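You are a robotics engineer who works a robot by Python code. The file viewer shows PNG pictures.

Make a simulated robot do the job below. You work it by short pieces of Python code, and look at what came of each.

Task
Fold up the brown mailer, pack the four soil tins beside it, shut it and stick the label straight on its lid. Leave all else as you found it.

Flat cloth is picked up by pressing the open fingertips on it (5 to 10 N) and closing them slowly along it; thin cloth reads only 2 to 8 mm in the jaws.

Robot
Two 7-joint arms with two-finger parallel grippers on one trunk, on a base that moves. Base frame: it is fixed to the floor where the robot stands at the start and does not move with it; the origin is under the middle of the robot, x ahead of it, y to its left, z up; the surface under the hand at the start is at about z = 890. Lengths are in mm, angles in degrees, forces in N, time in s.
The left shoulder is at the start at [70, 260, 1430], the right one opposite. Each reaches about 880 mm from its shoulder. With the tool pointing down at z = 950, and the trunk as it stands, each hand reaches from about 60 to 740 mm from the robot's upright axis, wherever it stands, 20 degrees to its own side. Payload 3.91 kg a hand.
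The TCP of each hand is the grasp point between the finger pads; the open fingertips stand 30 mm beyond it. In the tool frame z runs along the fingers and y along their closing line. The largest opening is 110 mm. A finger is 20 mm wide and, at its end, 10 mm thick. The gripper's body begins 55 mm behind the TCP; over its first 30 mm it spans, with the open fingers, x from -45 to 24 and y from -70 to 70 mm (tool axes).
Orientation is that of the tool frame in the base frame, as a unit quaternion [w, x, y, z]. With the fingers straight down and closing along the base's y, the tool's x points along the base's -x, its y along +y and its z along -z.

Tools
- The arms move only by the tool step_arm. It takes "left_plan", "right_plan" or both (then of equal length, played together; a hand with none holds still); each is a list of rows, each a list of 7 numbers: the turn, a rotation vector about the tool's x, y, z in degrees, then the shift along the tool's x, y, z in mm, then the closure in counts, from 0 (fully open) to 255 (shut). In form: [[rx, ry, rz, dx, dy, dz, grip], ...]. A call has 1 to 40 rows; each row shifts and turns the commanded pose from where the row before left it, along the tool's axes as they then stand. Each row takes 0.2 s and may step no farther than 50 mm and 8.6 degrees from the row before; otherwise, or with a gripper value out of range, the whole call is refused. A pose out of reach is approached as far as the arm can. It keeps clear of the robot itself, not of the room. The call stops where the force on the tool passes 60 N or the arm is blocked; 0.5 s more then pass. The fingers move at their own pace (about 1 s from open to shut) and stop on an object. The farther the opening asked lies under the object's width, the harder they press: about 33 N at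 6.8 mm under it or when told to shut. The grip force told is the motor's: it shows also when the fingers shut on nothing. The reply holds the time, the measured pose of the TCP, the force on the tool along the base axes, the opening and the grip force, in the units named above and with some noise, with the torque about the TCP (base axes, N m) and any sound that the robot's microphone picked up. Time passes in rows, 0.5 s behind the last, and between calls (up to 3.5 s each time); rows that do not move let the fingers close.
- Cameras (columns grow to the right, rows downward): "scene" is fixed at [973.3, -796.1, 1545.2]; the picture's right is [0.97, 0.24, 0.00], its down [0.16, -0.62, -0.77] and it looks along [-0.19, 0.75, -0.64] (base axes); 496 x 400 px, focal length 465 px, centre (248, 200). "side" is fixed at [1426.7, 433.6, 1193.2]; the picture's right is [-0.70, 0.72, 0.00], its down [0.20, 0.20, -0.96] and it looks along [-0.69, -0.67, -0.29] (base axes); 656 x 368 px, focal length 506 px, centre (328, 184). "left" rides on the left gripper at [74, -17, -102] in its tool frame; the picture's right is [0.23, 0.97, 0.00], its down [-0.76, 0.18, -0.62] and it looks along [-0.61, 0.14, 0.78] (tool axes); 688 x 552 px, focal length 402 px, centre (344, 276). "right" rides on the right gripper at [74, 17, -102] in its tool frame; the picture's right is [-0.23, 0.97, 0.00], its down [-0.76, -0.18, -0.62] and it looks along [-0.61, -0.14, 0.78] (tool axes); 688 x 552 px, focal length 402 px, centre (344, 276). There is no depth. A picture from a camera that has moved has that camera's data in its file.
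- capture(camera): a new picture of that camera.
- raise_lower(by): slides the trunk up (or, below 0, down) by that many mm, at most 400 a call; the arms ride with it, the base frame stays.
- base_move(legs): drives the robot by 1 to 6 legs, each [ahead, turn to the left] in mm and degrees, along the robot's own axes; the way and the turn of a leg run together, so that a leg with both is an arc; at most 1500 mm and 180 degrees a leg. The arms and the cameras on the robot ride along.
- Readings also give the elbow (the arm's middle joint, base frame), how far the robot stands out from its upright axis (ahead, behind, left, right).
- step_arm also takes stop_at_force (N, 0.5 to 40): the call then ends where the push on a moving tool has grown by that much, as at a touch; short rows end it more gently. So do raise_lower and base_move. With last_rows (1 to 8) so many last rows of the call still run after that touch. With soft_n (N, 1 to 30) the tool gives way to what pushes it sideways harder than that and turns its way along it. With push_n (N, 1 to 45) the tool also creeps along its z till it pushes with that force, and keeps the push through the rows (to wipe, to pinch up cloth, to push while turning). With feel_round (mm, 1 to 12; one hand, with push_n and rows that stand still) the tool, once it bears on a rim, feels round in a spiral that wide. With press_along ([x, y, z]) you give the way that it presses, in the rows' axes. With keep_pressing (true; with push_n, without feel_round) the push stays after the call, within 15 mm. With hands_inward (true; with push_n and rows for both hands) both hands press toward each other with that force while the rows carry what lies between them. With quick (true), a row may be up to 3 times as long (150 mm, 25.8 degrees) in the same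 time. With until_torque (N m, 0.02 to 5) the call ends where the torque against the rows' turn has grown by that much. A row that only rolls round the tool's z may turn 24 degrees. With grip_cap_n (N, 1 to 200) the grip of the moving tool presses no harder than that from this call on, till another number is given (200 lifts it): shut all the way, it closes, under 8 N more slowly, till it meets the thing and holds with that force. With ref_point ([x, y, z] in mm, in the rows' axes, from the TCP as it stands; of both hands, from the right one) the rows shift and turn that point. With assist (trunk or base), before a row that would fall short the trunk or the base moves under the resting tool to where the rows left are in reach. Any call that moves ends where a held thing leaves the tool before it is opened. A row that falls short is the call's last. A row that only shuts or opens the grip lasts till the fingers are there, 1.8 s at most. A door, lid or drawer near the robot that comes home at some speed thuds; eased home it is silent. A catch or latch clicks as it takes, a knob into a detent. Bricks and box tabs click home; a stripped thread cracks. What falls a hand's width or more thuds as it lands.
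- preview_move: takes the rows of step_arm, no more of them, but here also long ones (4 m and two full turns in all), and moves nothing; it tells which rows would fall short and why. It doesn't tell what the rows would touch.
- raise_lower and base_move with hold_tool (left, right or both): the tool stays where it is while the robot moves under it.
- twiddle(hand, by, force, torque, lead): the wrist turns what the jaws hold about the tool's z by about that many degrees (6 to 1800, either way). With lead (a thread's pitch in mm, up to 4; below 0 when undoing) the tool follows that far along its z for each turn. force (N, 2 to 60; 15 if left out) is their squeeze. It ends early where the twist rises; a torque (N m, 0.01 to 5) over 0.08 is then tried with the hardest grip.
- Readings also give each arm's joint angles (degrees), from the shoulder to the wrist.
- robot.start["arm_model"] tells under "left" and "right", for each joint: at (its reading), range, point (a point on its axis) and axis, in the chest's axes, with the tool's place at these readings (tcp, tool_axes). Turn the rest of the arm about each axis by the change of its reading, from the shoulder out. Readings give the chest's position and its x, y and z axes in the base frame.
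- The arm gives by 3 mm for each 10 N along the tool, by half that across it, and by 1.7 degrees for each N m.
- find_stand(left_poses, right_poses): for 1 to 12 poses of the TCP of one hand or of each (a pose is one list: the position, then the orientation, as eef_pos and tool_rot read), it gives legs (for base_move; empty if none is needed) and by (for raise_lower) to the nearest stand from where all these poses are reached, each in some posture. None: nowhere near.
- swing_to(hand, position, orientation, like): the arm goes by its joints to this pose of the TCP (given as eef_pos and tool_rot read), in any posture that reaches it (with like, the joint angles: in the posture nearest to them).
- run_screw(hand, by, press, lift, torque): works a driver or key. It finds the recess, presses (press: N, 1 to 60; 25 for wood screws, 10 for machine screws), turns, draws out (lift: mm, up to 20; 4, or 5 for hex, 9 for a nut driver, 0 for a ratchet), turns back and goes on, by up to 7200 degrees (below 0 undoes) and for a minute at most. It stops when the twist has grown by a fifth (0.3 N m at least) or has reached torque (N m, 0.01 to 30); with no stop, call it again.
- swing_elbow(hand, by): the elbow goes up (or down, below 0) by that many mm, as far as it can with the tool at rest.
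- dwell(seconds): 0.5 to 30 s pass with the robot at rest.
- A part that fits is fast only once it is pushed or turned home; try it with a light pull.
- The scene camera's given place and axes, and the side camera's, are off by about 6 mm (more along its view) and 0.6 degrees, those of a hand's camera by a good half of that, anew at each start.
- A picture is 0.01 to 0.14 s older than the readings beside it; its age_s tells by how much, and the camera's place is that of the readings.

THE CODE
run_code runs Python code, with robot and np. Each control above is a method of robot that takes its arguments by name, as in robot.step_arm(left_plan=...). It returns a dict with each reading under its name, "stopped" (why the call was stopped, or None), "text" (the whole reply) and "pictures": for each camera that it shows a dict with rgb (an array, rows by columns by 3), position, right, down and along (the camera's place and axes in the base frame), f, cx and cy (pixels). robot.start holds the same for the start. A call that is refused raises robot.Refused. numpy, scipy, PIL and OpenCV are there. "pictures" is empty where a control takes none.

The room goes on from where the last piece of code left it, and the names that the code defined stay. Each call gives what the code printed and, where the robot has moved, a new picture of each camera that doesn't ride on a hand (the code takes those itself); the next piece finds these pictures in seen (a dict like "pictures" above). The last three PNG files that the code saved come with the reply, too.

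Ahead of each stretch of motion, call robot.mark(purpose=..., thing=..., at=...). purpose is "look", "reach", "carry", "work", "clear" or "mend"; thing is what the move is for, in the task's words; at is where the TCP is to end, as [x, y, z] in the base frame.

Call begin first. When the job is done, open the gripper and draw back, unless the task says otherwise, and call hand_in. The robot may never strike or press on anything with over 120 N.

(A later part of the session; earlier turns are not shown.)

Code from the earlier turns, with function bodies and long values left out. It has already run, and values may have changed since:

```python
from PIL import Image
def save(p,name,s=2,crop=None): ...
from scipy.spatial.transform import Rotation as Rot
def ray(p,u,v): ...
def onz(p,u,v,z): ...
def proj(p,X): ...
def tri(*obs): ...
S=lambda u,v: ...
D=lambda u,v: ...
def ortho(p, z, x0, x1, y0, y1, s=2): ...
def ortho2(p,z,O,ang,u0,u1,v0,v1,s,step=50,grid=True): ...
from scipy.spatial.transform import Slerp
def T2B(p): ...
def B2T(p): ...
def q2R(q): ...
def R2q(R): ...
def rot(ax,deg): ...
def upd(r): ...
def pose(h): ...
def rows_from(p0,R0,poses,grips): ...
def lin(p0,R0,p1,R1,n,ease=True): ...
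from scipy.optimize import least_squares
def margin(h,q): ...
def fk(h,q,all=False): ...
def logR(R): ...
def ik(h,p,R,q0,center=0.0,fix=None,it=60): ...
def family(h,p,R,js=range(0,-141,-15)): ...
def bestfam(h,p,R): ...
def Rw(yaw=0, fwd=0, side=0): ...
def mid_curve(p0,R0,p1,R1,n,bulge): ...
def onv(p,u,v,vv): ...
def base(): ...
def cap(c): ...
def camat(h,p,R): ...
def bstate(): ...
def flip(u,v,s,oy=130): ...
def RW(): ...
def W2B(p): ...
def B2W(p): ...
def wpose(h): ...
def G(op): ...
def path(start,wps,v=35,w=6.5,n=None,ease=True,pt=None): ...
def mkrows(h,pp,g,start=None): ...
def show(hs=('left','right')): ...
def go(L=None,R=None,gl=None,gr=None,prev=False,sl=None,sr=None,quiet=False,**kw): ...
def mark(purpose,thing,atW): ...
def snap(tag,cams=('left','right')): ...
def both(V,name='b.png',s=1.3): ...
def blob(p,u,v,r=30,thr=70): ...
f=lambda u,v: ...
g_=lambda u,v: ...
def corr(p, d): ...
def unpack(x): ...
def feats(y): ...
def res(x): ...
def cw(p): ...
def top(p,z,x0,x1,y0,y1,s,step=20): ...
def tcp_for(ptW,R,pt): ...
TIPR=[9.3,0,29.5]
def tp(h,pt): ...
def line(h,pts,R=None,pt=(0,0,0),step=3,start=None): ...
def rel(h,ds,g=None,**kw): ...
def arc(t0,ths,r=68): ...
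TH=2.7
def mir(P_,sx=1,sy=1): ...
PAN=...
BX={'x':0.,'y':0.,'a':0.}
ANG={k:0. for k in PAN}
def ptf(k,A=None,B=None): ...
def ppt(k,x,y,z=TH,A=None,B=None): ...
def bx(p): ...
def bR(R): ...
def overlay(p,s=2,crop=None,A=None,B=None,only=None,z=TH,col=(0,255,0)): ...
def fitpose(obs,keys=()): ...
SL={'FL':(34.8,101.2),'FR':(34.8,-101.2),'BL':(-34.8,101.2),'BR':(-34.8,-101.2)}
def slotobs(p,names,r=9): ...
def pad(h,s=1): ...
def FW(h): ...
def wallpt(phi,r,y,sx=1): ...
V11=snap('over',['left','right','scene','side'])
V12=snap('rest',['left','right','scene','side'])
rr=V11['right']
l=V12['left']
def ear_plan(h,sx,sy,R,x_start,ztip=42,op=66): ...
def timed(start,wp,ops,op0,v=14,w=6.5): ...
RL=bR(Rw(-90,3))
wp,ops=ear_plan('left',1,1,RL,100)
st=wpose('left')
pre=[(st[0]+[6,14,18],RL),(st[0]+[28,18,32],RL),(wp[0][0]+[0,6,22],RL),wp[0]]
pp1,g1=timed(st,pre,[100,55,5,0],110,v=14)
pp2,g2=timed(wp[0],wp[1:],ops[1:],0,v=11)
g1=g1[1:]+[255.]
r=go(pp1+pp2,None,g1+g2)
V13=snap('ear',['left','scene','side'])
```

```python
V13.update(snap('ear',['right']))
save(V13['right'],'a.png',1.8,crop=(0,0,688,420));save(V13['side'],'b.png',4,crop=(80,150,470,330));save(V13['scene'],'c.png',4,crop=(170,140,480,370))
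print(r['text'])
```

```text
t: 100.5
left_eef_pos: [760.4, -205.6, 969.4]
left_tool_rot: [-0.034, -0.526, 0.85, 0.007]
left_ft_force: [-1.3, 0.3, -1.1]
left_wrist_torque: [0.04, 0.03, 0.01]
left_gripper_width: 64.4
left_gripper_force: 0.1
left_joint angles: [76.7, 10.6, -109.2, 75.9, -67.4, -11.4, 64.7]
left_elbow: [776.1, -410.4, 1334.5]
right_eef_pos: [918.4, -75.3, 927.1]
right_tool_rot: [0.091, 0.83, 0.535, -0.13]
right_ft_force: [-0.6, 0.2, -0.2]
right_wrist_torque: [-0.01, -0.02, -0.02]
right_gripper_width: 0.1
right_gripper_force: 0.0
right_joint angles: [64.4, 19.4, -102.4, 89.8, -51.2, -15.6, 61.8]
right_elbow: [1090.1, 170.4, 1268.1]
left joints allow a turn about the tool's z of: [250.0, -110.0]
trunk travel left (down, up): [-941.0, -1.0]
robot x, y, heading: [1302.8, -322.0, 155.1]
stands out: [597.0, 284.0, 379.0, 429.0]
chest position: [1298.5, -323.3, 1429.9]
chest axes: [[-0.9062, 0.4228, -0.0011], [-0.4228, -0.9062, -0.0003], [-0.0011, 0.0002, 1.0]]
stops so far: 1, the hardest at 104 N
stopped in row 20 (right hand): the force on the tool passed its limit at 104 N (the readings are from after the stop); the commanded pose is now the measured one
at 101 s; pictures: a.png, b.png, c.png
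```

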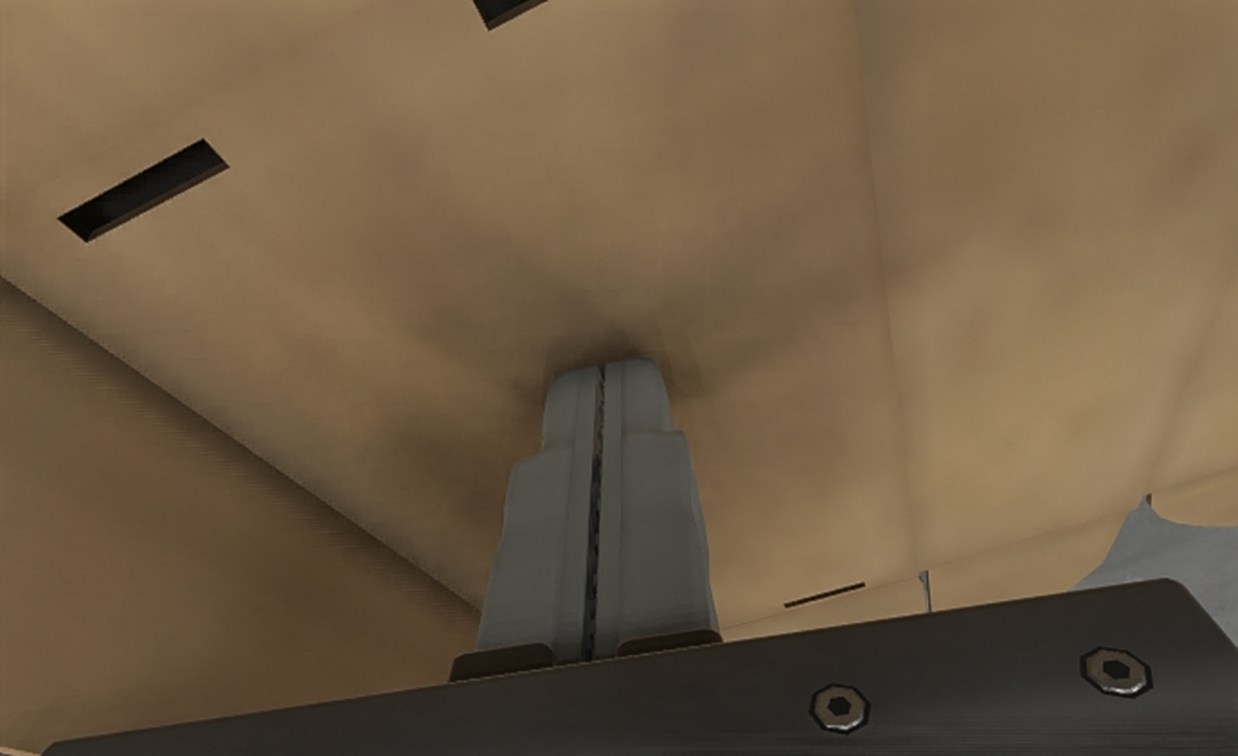

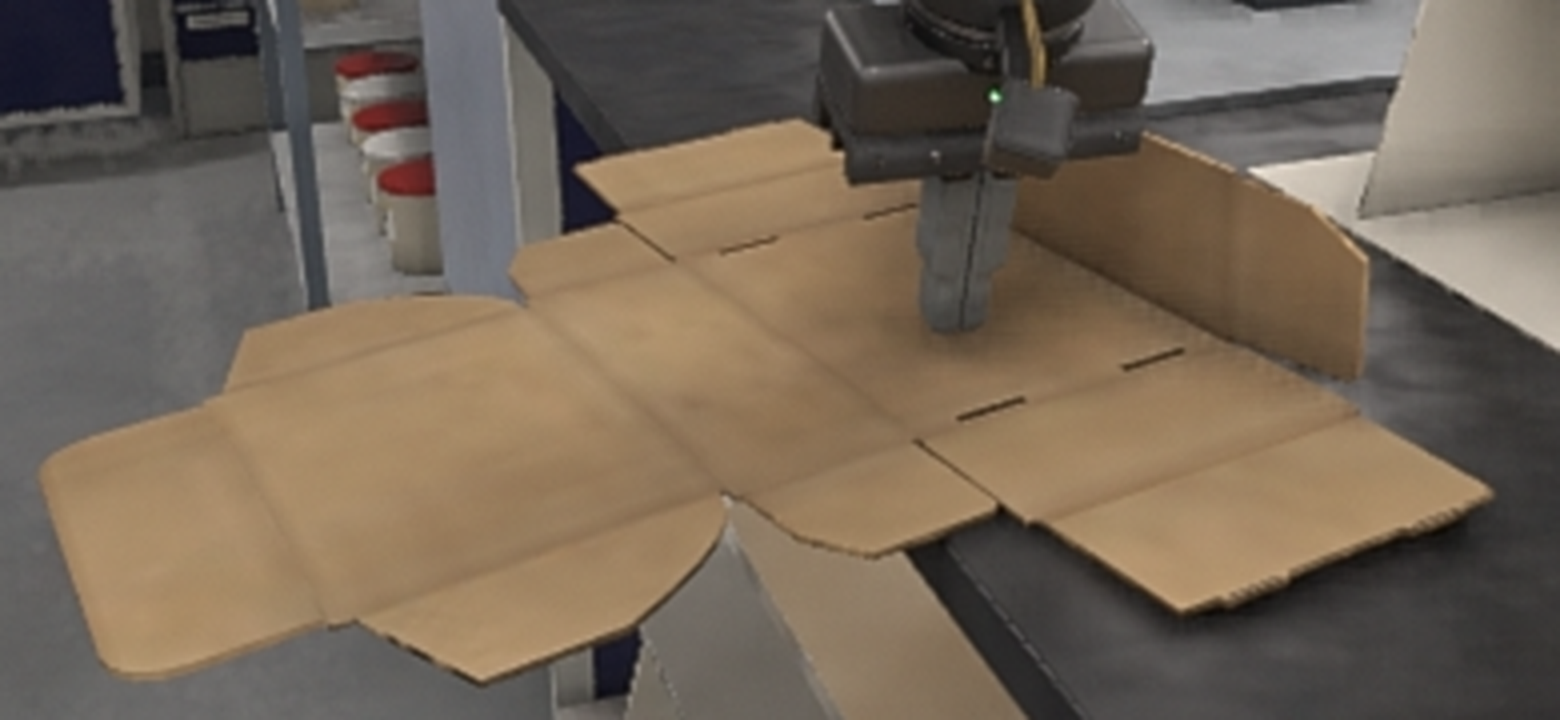

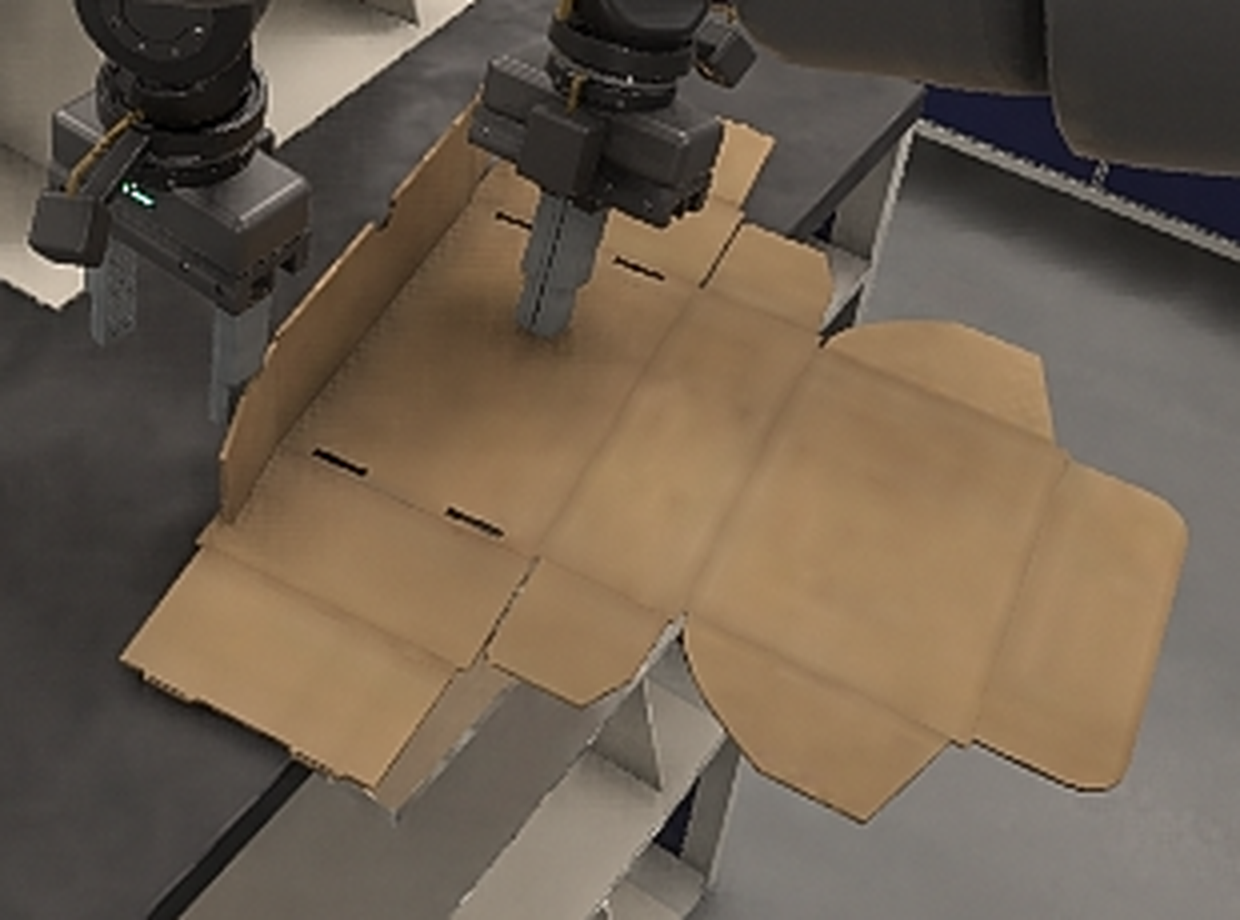

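```python
_ptf=ptf
def ptf(k,A=None,B=None):
    A=ANG if A is None else A;B=BX if B is None else B
    par,o,ax,_=PAN[k]
    if par is None: return rot([0,0,1],B['a'])@rot([0,1,0],B.get('p',0.))@rot([1,0,0],B.get('r',0.)),np.array([B['x'],B['y'],B.get('z',0.)])
    R,t=ptf(par,A,B)
    if o is None: return R,t
    o=np.array([*o,TH/2]);Rk=rot([*ax,0],A.get(k,0.));return R@Rk,t+R@(o-Rk@o)
def fitpose(obs,keys=(),bk=('x','y','a'),prior=30):
    nb=len(bk)
    def f(x):
        B=dict(BX);B.update(zip(bk,x[:nb]));A=dict(ANG);A.update(zip(keys,x[nb:]))
        r=[]
        for p,k,xy,uv in obs:
            c=cw(p);X=ppt(k,*xy,A=A,B=B) if len(xy)==3 else ppt(k,*xy,TH,A,B)
            r+=list((proj(c,X)-uv)*np.linalg.norm(X-c['position'])/c['f']/(1 if p['cam'] in('left','right') else 1.5))
        r+=[(x[i]-BX.get(k,0.))/prior for i,k in enumerate(bk)]
        return r
    s=least_squares(f,[BX.get(k,0.) for k in bk]+[ANG[k] for k in keys])
    BX.update(zip(bk,s.x[:nb]));ANG.update(zip(keys,s.x[nb:]))
    print('pose',dict(zip(list(bk)+list(keys),s.x.round(1).tolist())),'res',s.fun[:len(s.fun)-nb].round(1))
sc,sd,l,rr=V13['scene'],V13['side'],V13['left'],V13['right']
c4=lambda u,v:(170+u/4,140+v/4);d4=lambda u,v:(80+u/4,150+v/4);h18=lambda u,v:(u/1.8,v/1.8)
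ANG.update(F=88,eFL=10,eFR=-9)
obs=[(sc,'bot',SL['FL'],c4(341,462)),(sc,'bot',SL['BL'],c4(475,522)),(sc,'bot',SL['BR'],c4(640,268)),(sd,'bot',SL['FR'],d4(1153,360)),(sd,'bot',SL['BR'],d4(991,409)),(sd,'bot',SL['BL'],d4(748,246)),
(rr,'bot',SL['FR'],h18(144,190)),(rr,'bot',SL['BL'],h18(825,595)),(l,'oL',(67.5,175.5),h18(401,57)),(l,'bot',(-21,101.2),h18(93,381)),(l,'bot',(21,101.2),h18(260,385)),
(sc,'iL',(60.5,247.5),c4(122,657)),(sc,'iL',(-60.5,247.5),c4(375,788)),(sd,'iR',(60.5,-247.5),d4(1492,490)),(sd,'iR',(-60.5,-247.5),d4(1182,606)),
(l,'eFL',(116,166.5,0),h18(298,165)),(l,'eFL',(73,166.5,0),h18(355,120)),(l,'F',(133.5,105,0),h18(393,542)),(sd,'eFR',(116,-166.5),d4(1366,262)),(sd,'eFR',(73,-166.5),d4(1360,372)),(sc,'F',(133.5,10.5),c4(374,228)),(sc,'F',(133.5,105),c4(276,338))]
fitpose(obs,keys=('F','eFL','eFR'),bk=('x','y','a','z','p','r'),prior=200)
Image.fromarray(overlay(l,1.8,(0,0,688,420))).save('a.png');Image.fromarray(overlay(sc,4,(170,140,480,370))).save('b.png')
print(tp('right',TIPR),rot([0,0,1],-BX['a'])@(tp('right',TIPR)-[BX['x'],BX['y'],0]))
for v in (-300,0,300): print('edge',B2W(T2B([931,242-v,891])))
```

```text
pose {'x': -37.3, 'y': -24.9, 'a': 11.6, 'z': 1.1, 'p': -2.6, 'r': -0.6, 'F': 85.7, 'eFL': 8.1, 'eFR': -11.6} res [-0.1  0.3 -0.4  0.3 -0.2  0.3 -0.  -0.1 -0.2 -0.   0.5 -0.1 -1.1  1.4  0.7  1.4 -1.   2.1  0.9  0.2 -0.4  0.4 -0.2  1.3 -0.6  1.  -0.2  0.6 -1.   1.1 -0.1
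 -0.2  0.1 -0.  -0.1 -1.1  0.4 -0.4 -0.1  1.2  0.1 -1.3  0.1  0.8]
[-38.8 -66.1   4.9] [ -9.8 -40.1   4.9]
edge [ -88.7 -306.4   -0.3]
edge [-102.7   -6.7   -0.3]
edge [-116.6  293.    -0.3]
at 101 s; pictures: a.png, b.png
```

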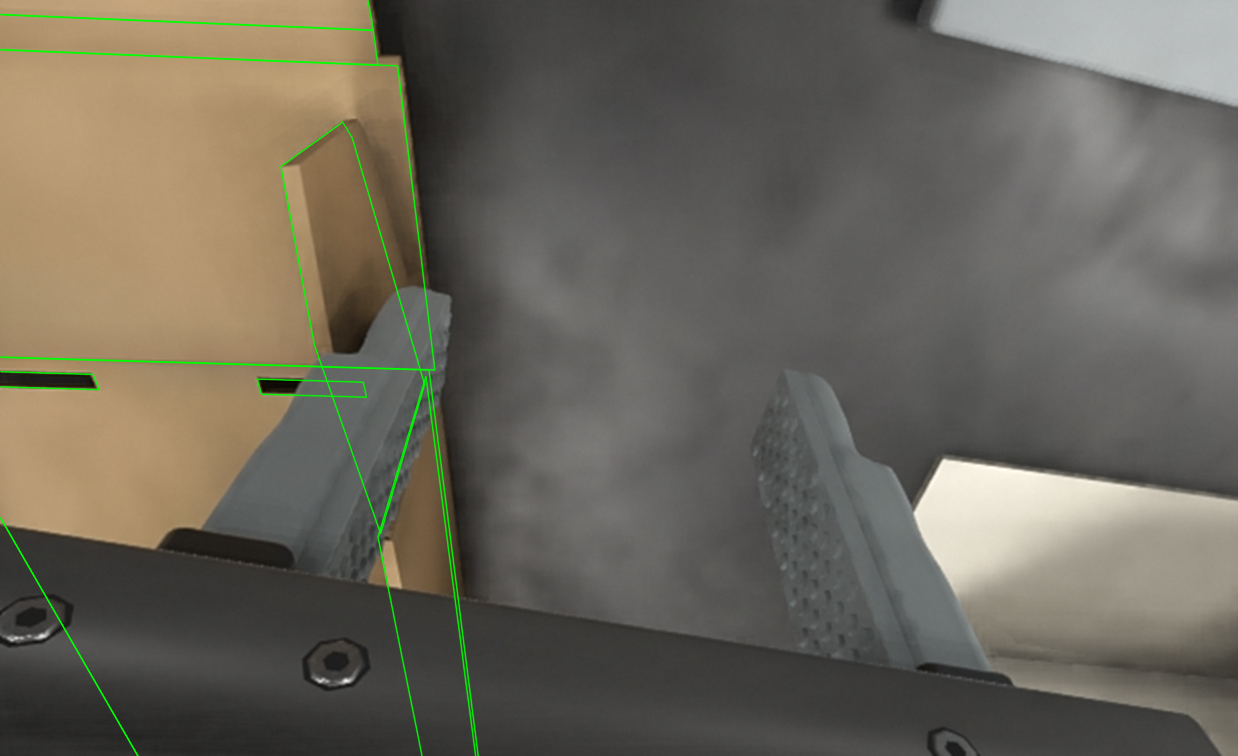

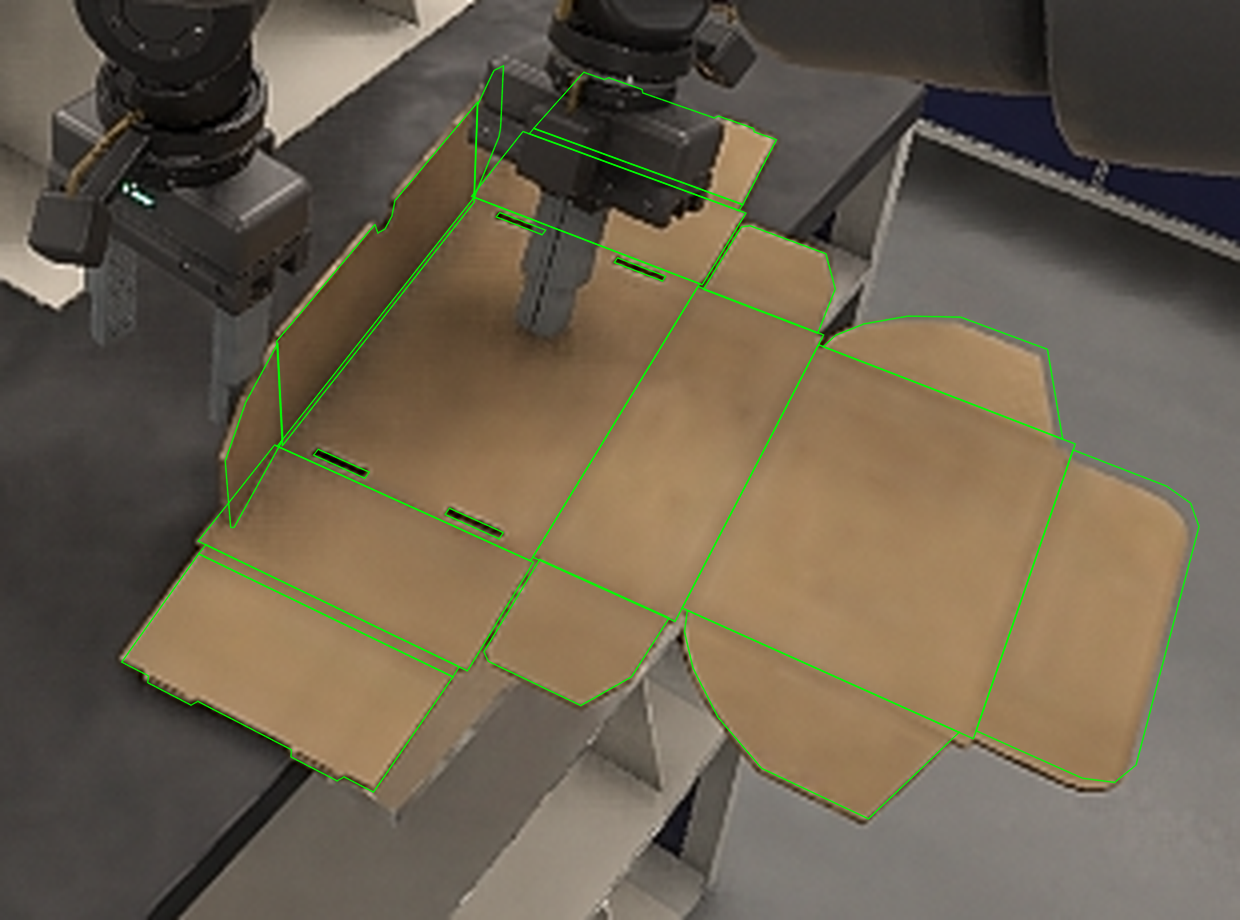

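```python
TIP=[0,0,29.5]
B0=dict(BX);BX.update(x=BX['x']+26,z=0.,p=0.,r=0.)
RE=bR(Rw(-90,-12,-35))
Le=(bx([108,146,16]),RE)
mark('mend','brown mailer',wpose('right')[0]+[26,0,-2])
st=wpose('left');c=tp('left',TIP)
Lp=path(st,[(c+[22,6,-2],Slerp([0,1],Rot.from_matrix([st[1],RE]))(0.45).as_matrix()),Le],v=14,w=5,pt=TIP)
n=len(Lp);print(n,np.array([a[0]+a[1]@TIP for a in Lp]))
p,R=wpose('right')
Rp=[(p+[0,0,-d],R) for d in (1.5,3,4.5,6)]+[(p+[0,0,-6],R)]*(n-4)
gl=[G(o) for o in np.linspace(60,0,n)]
go(Lp,Rp,gl,255,prev=True)
```

```text
11 [[ 50.3 123.   48.6]
 [ 55.9 123.9  48.4]
 [ 61.4 125.1  48.1]
 [ 65.8 126.6  47.5]
 [ 67.7 128.2  46.7]
 [ 67.7 130.1  44.6]
 [ 67.6 132.2  40.1]
 [ 67.2 134.3  34.1]
 [ 66.6 136.4  27.6]
 [ 65.9 138.3  21.3]
 [ 65.1 139.9  16. ]]
PREVIEW 11 every row is in reach
at 101 s; pictures: scene, side
```

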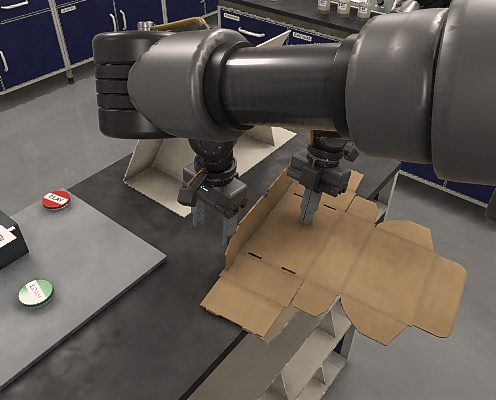

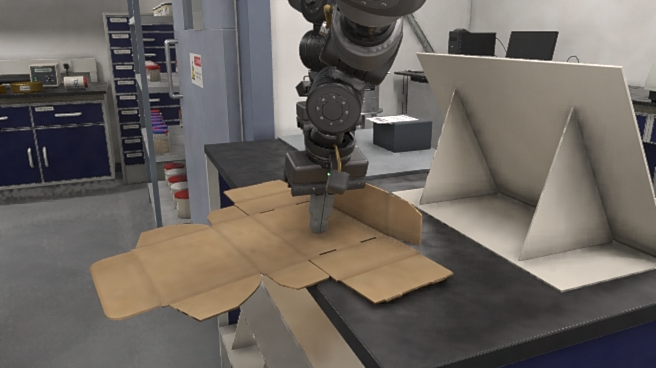

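```python
Rp=[(p+[0,0,-d],R) for d in (1.5,3,4.5,6)]+[(p+[x,0,-6],R) for x in (2,6,11,16,21,25,27)]
r=go(Lp,Rp,gl,255,stop_at_force=25)
V14=snap('drag',['left','right','scene','side'])
Image.fromarray(overlay(V14['scene'],4,(140,140,470,370),A=dict(ANG,F=78,eFL=-5))).save('a.png');both(V14)
```

```text
rows 11 t 104.3 stopped: None {"left joints allow a turn about the tool's z of": [250.0, -160.0], "right joints allow a turn about the tool's z of": [130.0, -250.0], 'stops so far': '1, the hardest at 104 N'}
left tcp [ 66.2 158.6  40.3] tip [ 64.9 140.5  16.4] z [-0.04, -0.6, -0.8] x [-0.28, 0.77, -0.57] F [-0.7 -0.4 -0.6] op 0.1 25.7 q [63, 26, -96, 59, -46, 21, 47]
right tcp [-13.6 -65.4  32.2] tip [-14.4 -56.    3.7] z [-0.03, 0.32, -0.95] x [0.04, -0.95, -0.32] F [-3.7 -0.2  7.5] op 0.1 0.0 q [65, 18, -102, 83, -51, -12, 58]
at 104 s; pictures: scene, side, a.png, b.png
```

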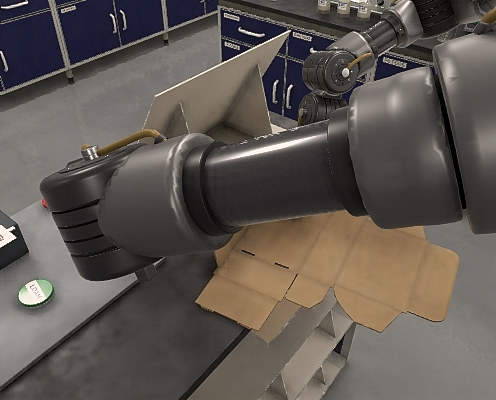

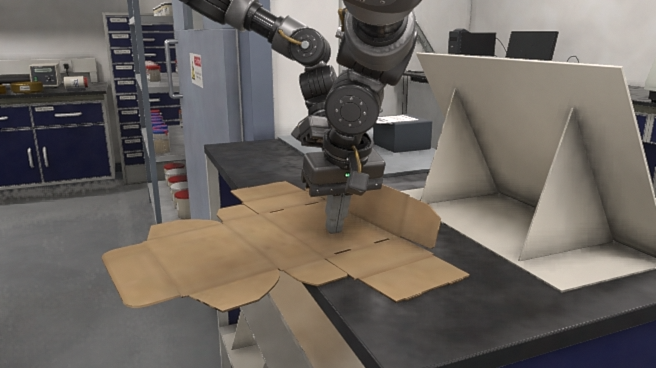

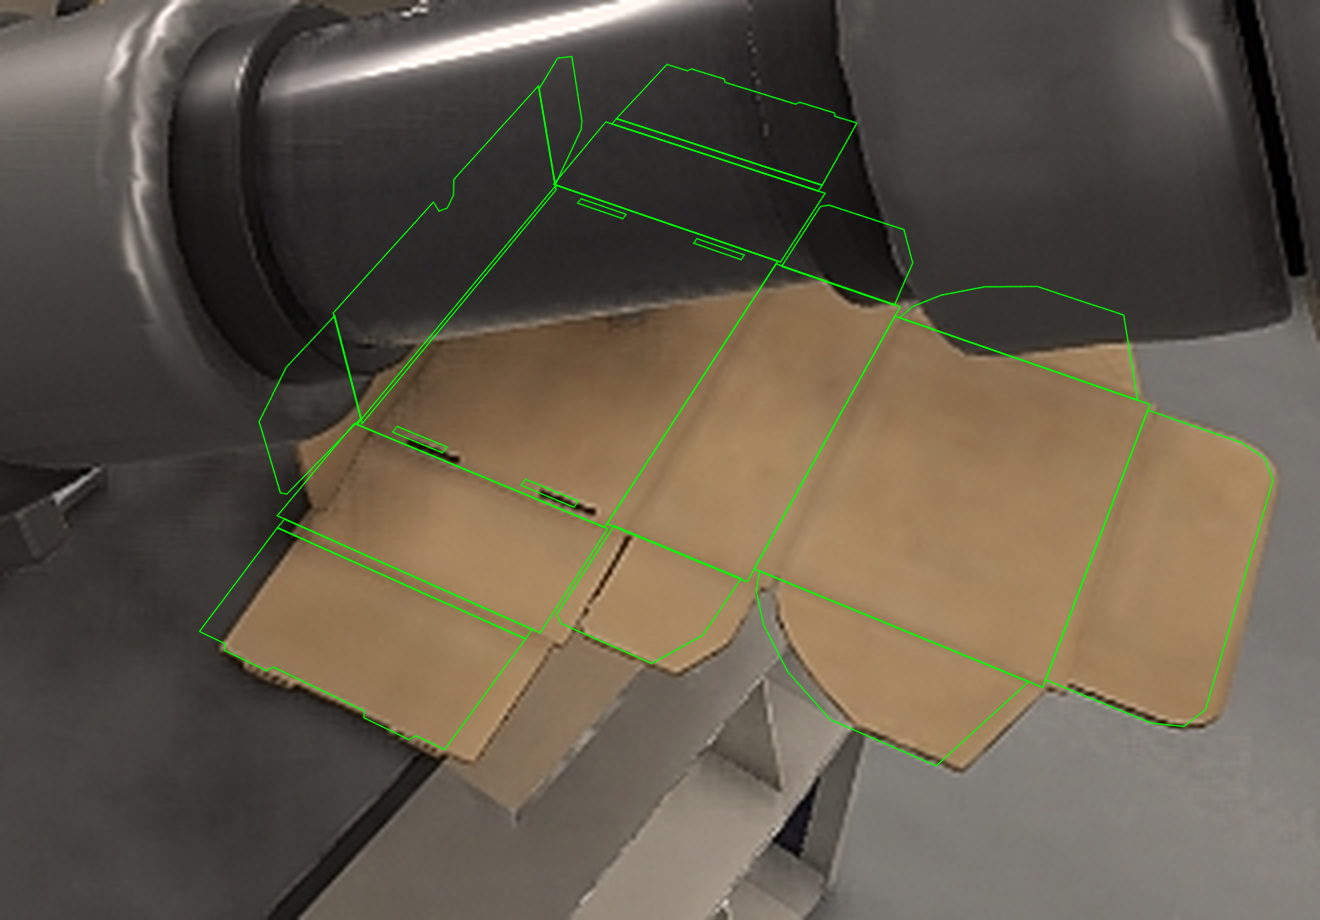

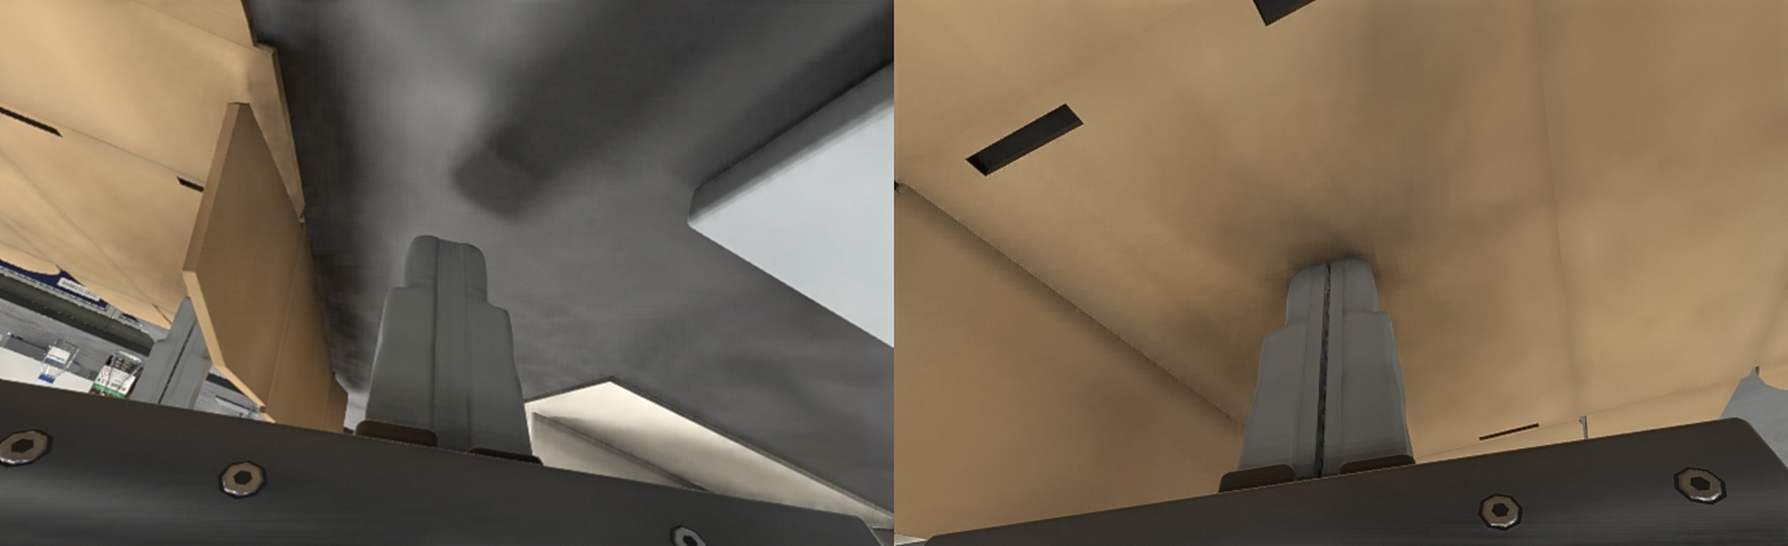

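```python
sc,sd,l,rr=V14['scene'],V14['side'],V14['left'],V14['right']
c4=lambda u,v:(140+u/4,140+v/4)
BX.update(x=-18,a=13);ANG.update(F=78,eFL=8,oL=3,iL=0)
obs=[(sc,'bot',SL['FL'],c4(432,451)),(sc,'bot',SL['BL'],c4(568,503))]+slotobs(sd,['FR','BR'],14)+[(rr,'bot',SL['FR'],g_(1024,139)),(rr,'bot',SL['BL'],g_(1509,432)),
(sc,'iL',(60.5,247.5),c4(222,646)),(sc,'iL',(-60.5,247.5),c4(471,759)),(l,'oL',(67.5,175.5,0),f(276,49)),(l,'bot',(-21,101.2),f(58,131)),(l,'bot',(21,101.2),f(180,181)),
(l,'eFL',(116,166.5,0),f(196,270)),(l,'eFL',(73,166.5,0),f(240,103)),(l,'eFL',(129,142,0),f(224,363)),(l,'F',(133.5,105,0),f(266,408))]
fitpose(obs,keys=('F','eFL','oL','iL'),bk=('x','y','a'),prior=200)
Image.fromarray(overlay(l,3,(0,0,400,380))).save('a.png');Image.fromarray(overlay(sd,4,(80,150,480,330))).save('b.png');save(l,'c.png',3,crop=(0,0,400,380))
```

```text
pose {'x': -18.1, 'y': -25.8, 'a': 12.6, 'F': 75.8, 'eFL': 6.6, 'oL': -0.5, 'iL': 0.4} res [ 0.5 -1.4 -0.7 -1.1 -0.7 -0.7 -0.7 -1.  -2.2  0.2  0.5  2.6 -1.1 -0.4 -0.7  0.5 -0.3 -0.2 -1.   0.6 -2.4 -0.5 -0.   0.9 -0.2  0.2  0.1  1.  -0.6  1.8]
at 104 s; pictures: a.png, b.png, c.png
```

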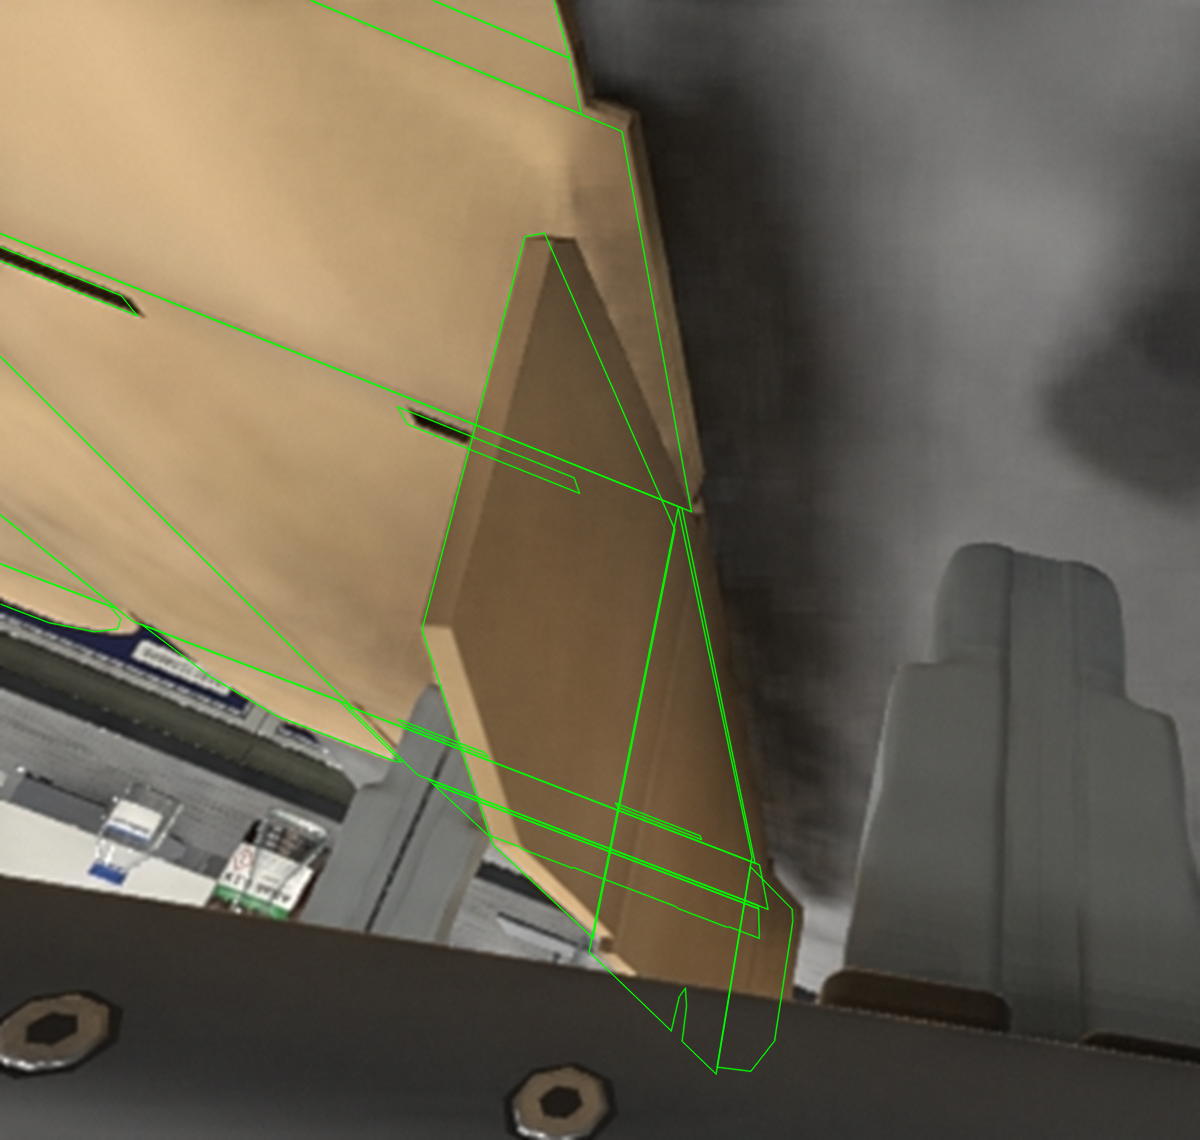

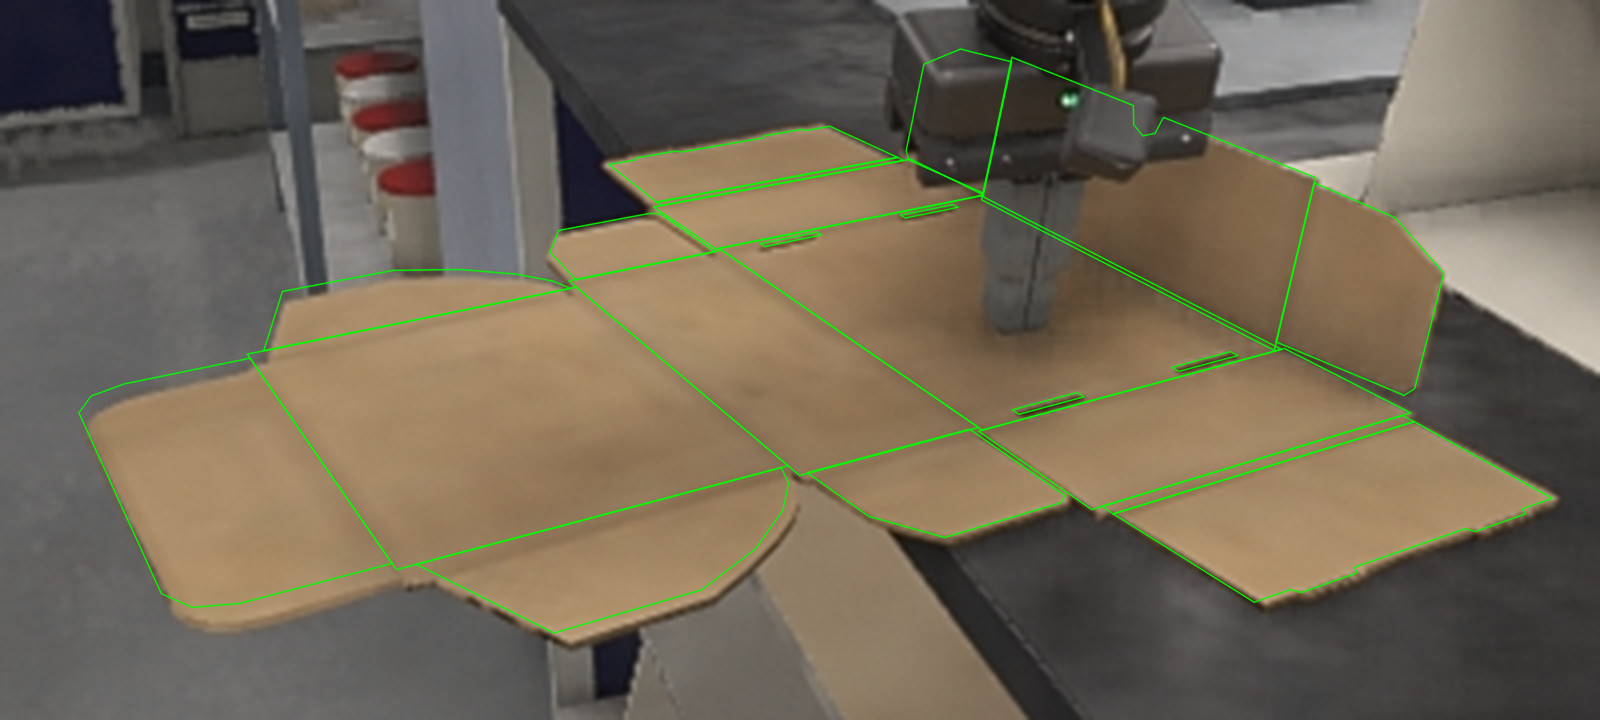

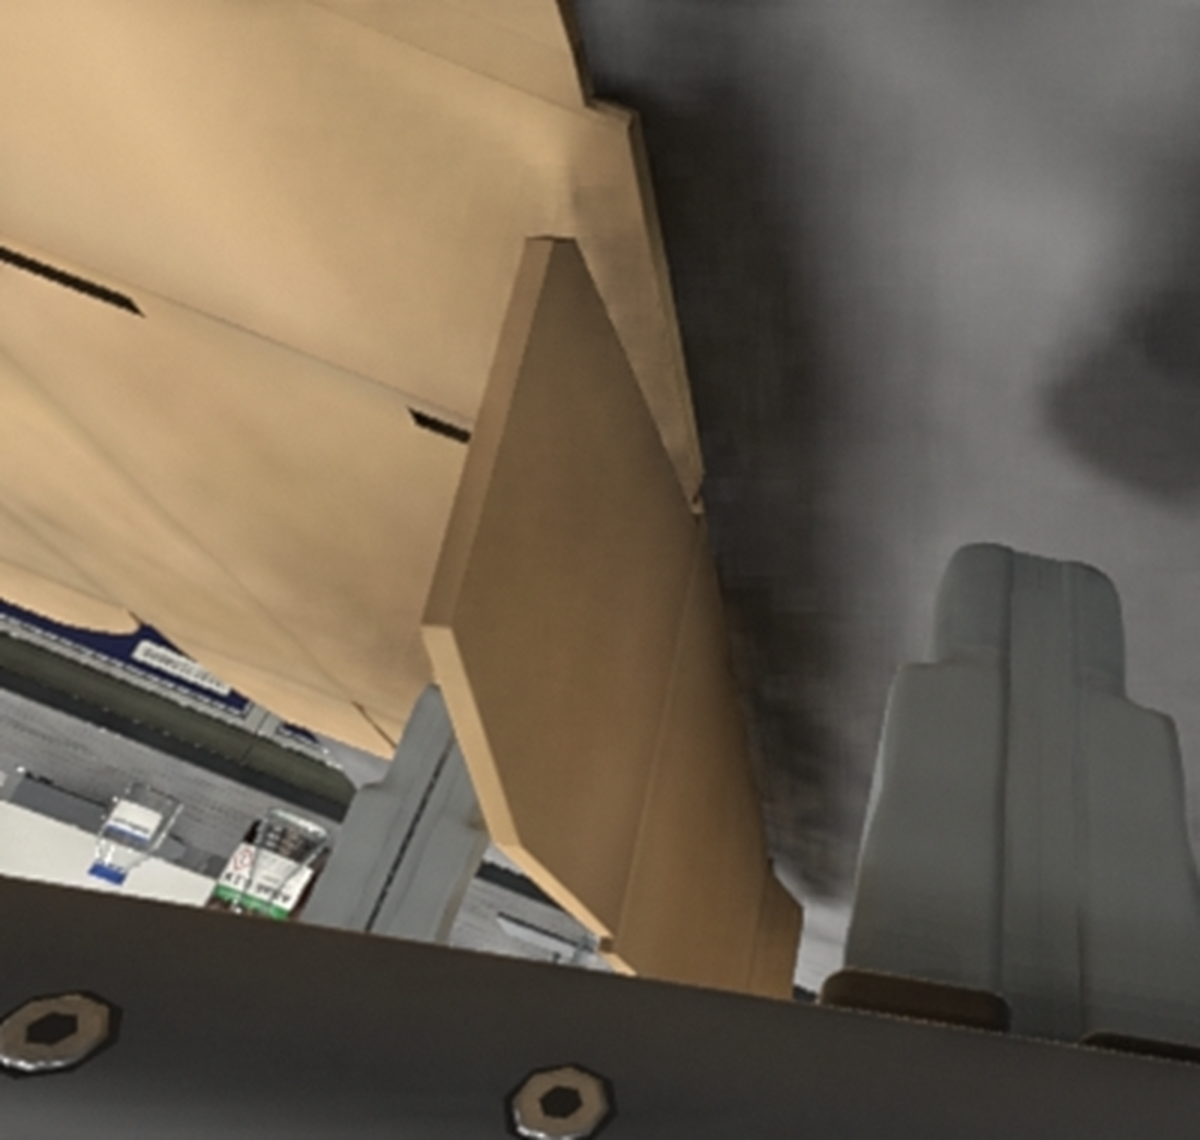

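```python
RH=bR(Rw(90,0,12))
mark('work','mailer floor',tcp_for(bx([-4,-48,3]),RH,TIPR))
st=wpose('right');st=(st[0]+[2,0,-3],st[1])
c=tp('right',TIPR)
Rp=path(st,[(c+[0,0,5],Slerp([0,1],Rot.from_matrix([st[1],RH]))(0.3).as_matrix()),(bx([-4,-48,7]),RH)],pt=TIPR,n=4)
r=go(None,Rp,gr=[255,G(40),G(60),G(60)],sr=st,quiet=True);print(tp('right',TIPR))
r=rel('right',[[0,0,0]]*3,push_n=25,along=[0,0,-1],keep_pressing=True);print(tp('right',TIPR))
def earsweep(sx,sy,a_end=160,r=45,z0=15,z1=21,x0=92):
    Hc=np.array([66,104.5]);pts=[[x0,146,z0],[76,147,z0]]
    for a in (0,20,40,60,80,100,120,140,a_end):
        if a>a_end: continue
        d=np.array([-np.sin(np.radians(a)),np.cos(np.radians(a))]);nrm=np.array([np.cos(np.radians(a)),np.sin(np.radians(a))])
        if a==0: continue
        q=Hc+r*d+nrm*12.0
        pts.append([q[0],q[1],z0+(z1-z0)*min(1,a/60)])
    return [bx([sx*p[0],sy*p[1],p[2]]) for p in pts]
pts=earsweep(1,1,160)
fw=[-12,-12,-12,-10,-6,-2,2,6,8,8];sd_=[-35]*6+[-32,-28,-25,-25]
wp=[(q,bR(Rw(-90,a,b))) for q,a,b in zip(pts,fw,sd_)]
print(np.array(pts))
pp=path(wpose('left'),wp[:6],v=8,w=4,pt=TIP);print(len(pp))
pp2=path((pp[-1]),wp[6:],v=8,w=4,pt=TIP)
go(pp+pp2,gl=255,prev=True)
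```

```text
rows 4 t 106.2 stopped: None {"right joints allow a turn about the tool's z of": [130.0, -250.0], 'stops so far': '1, the hardest at 104 N'}
[-11.9 -72.7   6.8]
rows 3 t 107.0 stopped: None {'left_mean force': [-0.15, -0.21, -0.02], 'right_mean force': [1.07, 0.98, 9.72], 'right_still pressing with': 25, "right joints allow a turn about the tool's z of": [140.0, -240.0], 'stops so far': '1, the hardest at 104 N'}
left tcp [ 66.1 158.9  41.1] tip [ 65.  140.9  17.1] z [-0.04, -0.6, -0.8] x [-0.28, 0.77, -0.57] F [ 0.5 -0.1  0.7] op 0.1 25.7 q [63, 26, -96, 59, -46, 21, 47]
right tcp [-12.3 -70.6  32.8] tip [-13.6 -64.6   3.4] z [-0.04, 0.2, -0.98] x [0.2, -0.96, -0.21] F [-0.3 -3.2 22.4] op 59.9 0.0 q [68, 14, -105, 80, -56, -11, 53]
[-11.7 -73.6   2. ]
[[ 39.9 136.7  15. ]
 [ 24.1 134.2  15. ]
 [  9.5 135.   17. ]
 [ -4.9 127.5  19. ]
 [-15.8 115.5  21. ]
 [-21.9 100.6  21. ]
 [-22.6  84.4  21. ]
 [-17.7  69.   21. ]
 [ -7.8  56.2  21. ]
 [  5.8  47.5  21. ]]
16
PREVIEW 26 every row is in reach
at 107 s; pictures: scene, side
```

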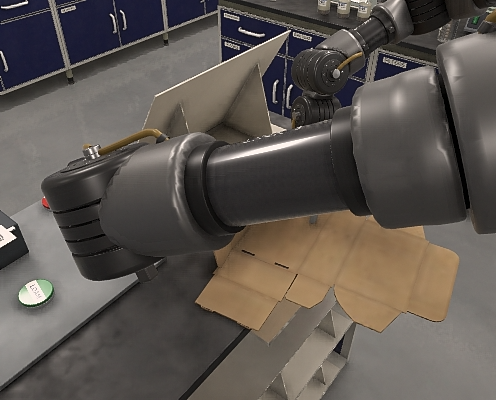

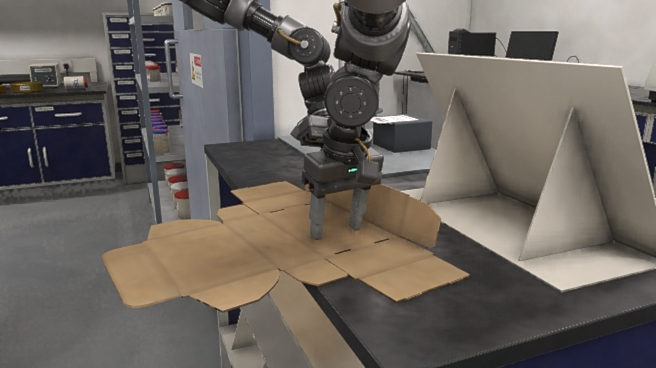

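```python
mark('work','far-left ear of the mailer',pp2[-1][0])
r=go(pp,gl=255,stop_at_force=7);print(tp('left',TIP),pts[5])
V15=snap('ear',['left','scene','side']);save(V15['left'],'a.png',1.8,crop=(0,0,688,420));Image.fromarray(overlay(V15['side'],5,(260,150,480,310),A=dict(ANG,F=85,eFL=80))).save('b.png')
```

```text
rows 16 t 112.6 stopped: None {'right_still pressing with': 25, "left joints allow a turn about the tool's z of": [250.0, -130.0], 'stops so far': '1, the hardest at 104 N'}
left tcp [-26.3 118.1  45.2] tip [-23.4 101.1  20.7] z [0.09, -0.57, -0.82] x [-0.2, 0.79, -0.57] F [-0.   0.2  0.2] op 0.1 25.6 q [56, 36, -93, 92, -36, -8, 54]
right tcp [-12.3 -70.5  32.8] tip [-13.6 -64.6   3.4] z [-0.04, 0.2, -0.98] x [0.2, -0.96, -0.2] F [-1.4 -3.7 23.3] op 59.9 0.0 q [68, 14, -105, 80, -56, -11, 53]
[-23.5 101.3  21.1] [-21.9 100.6  21. ]
at 113 s; pictures: scene, side, a.png, b.png
```

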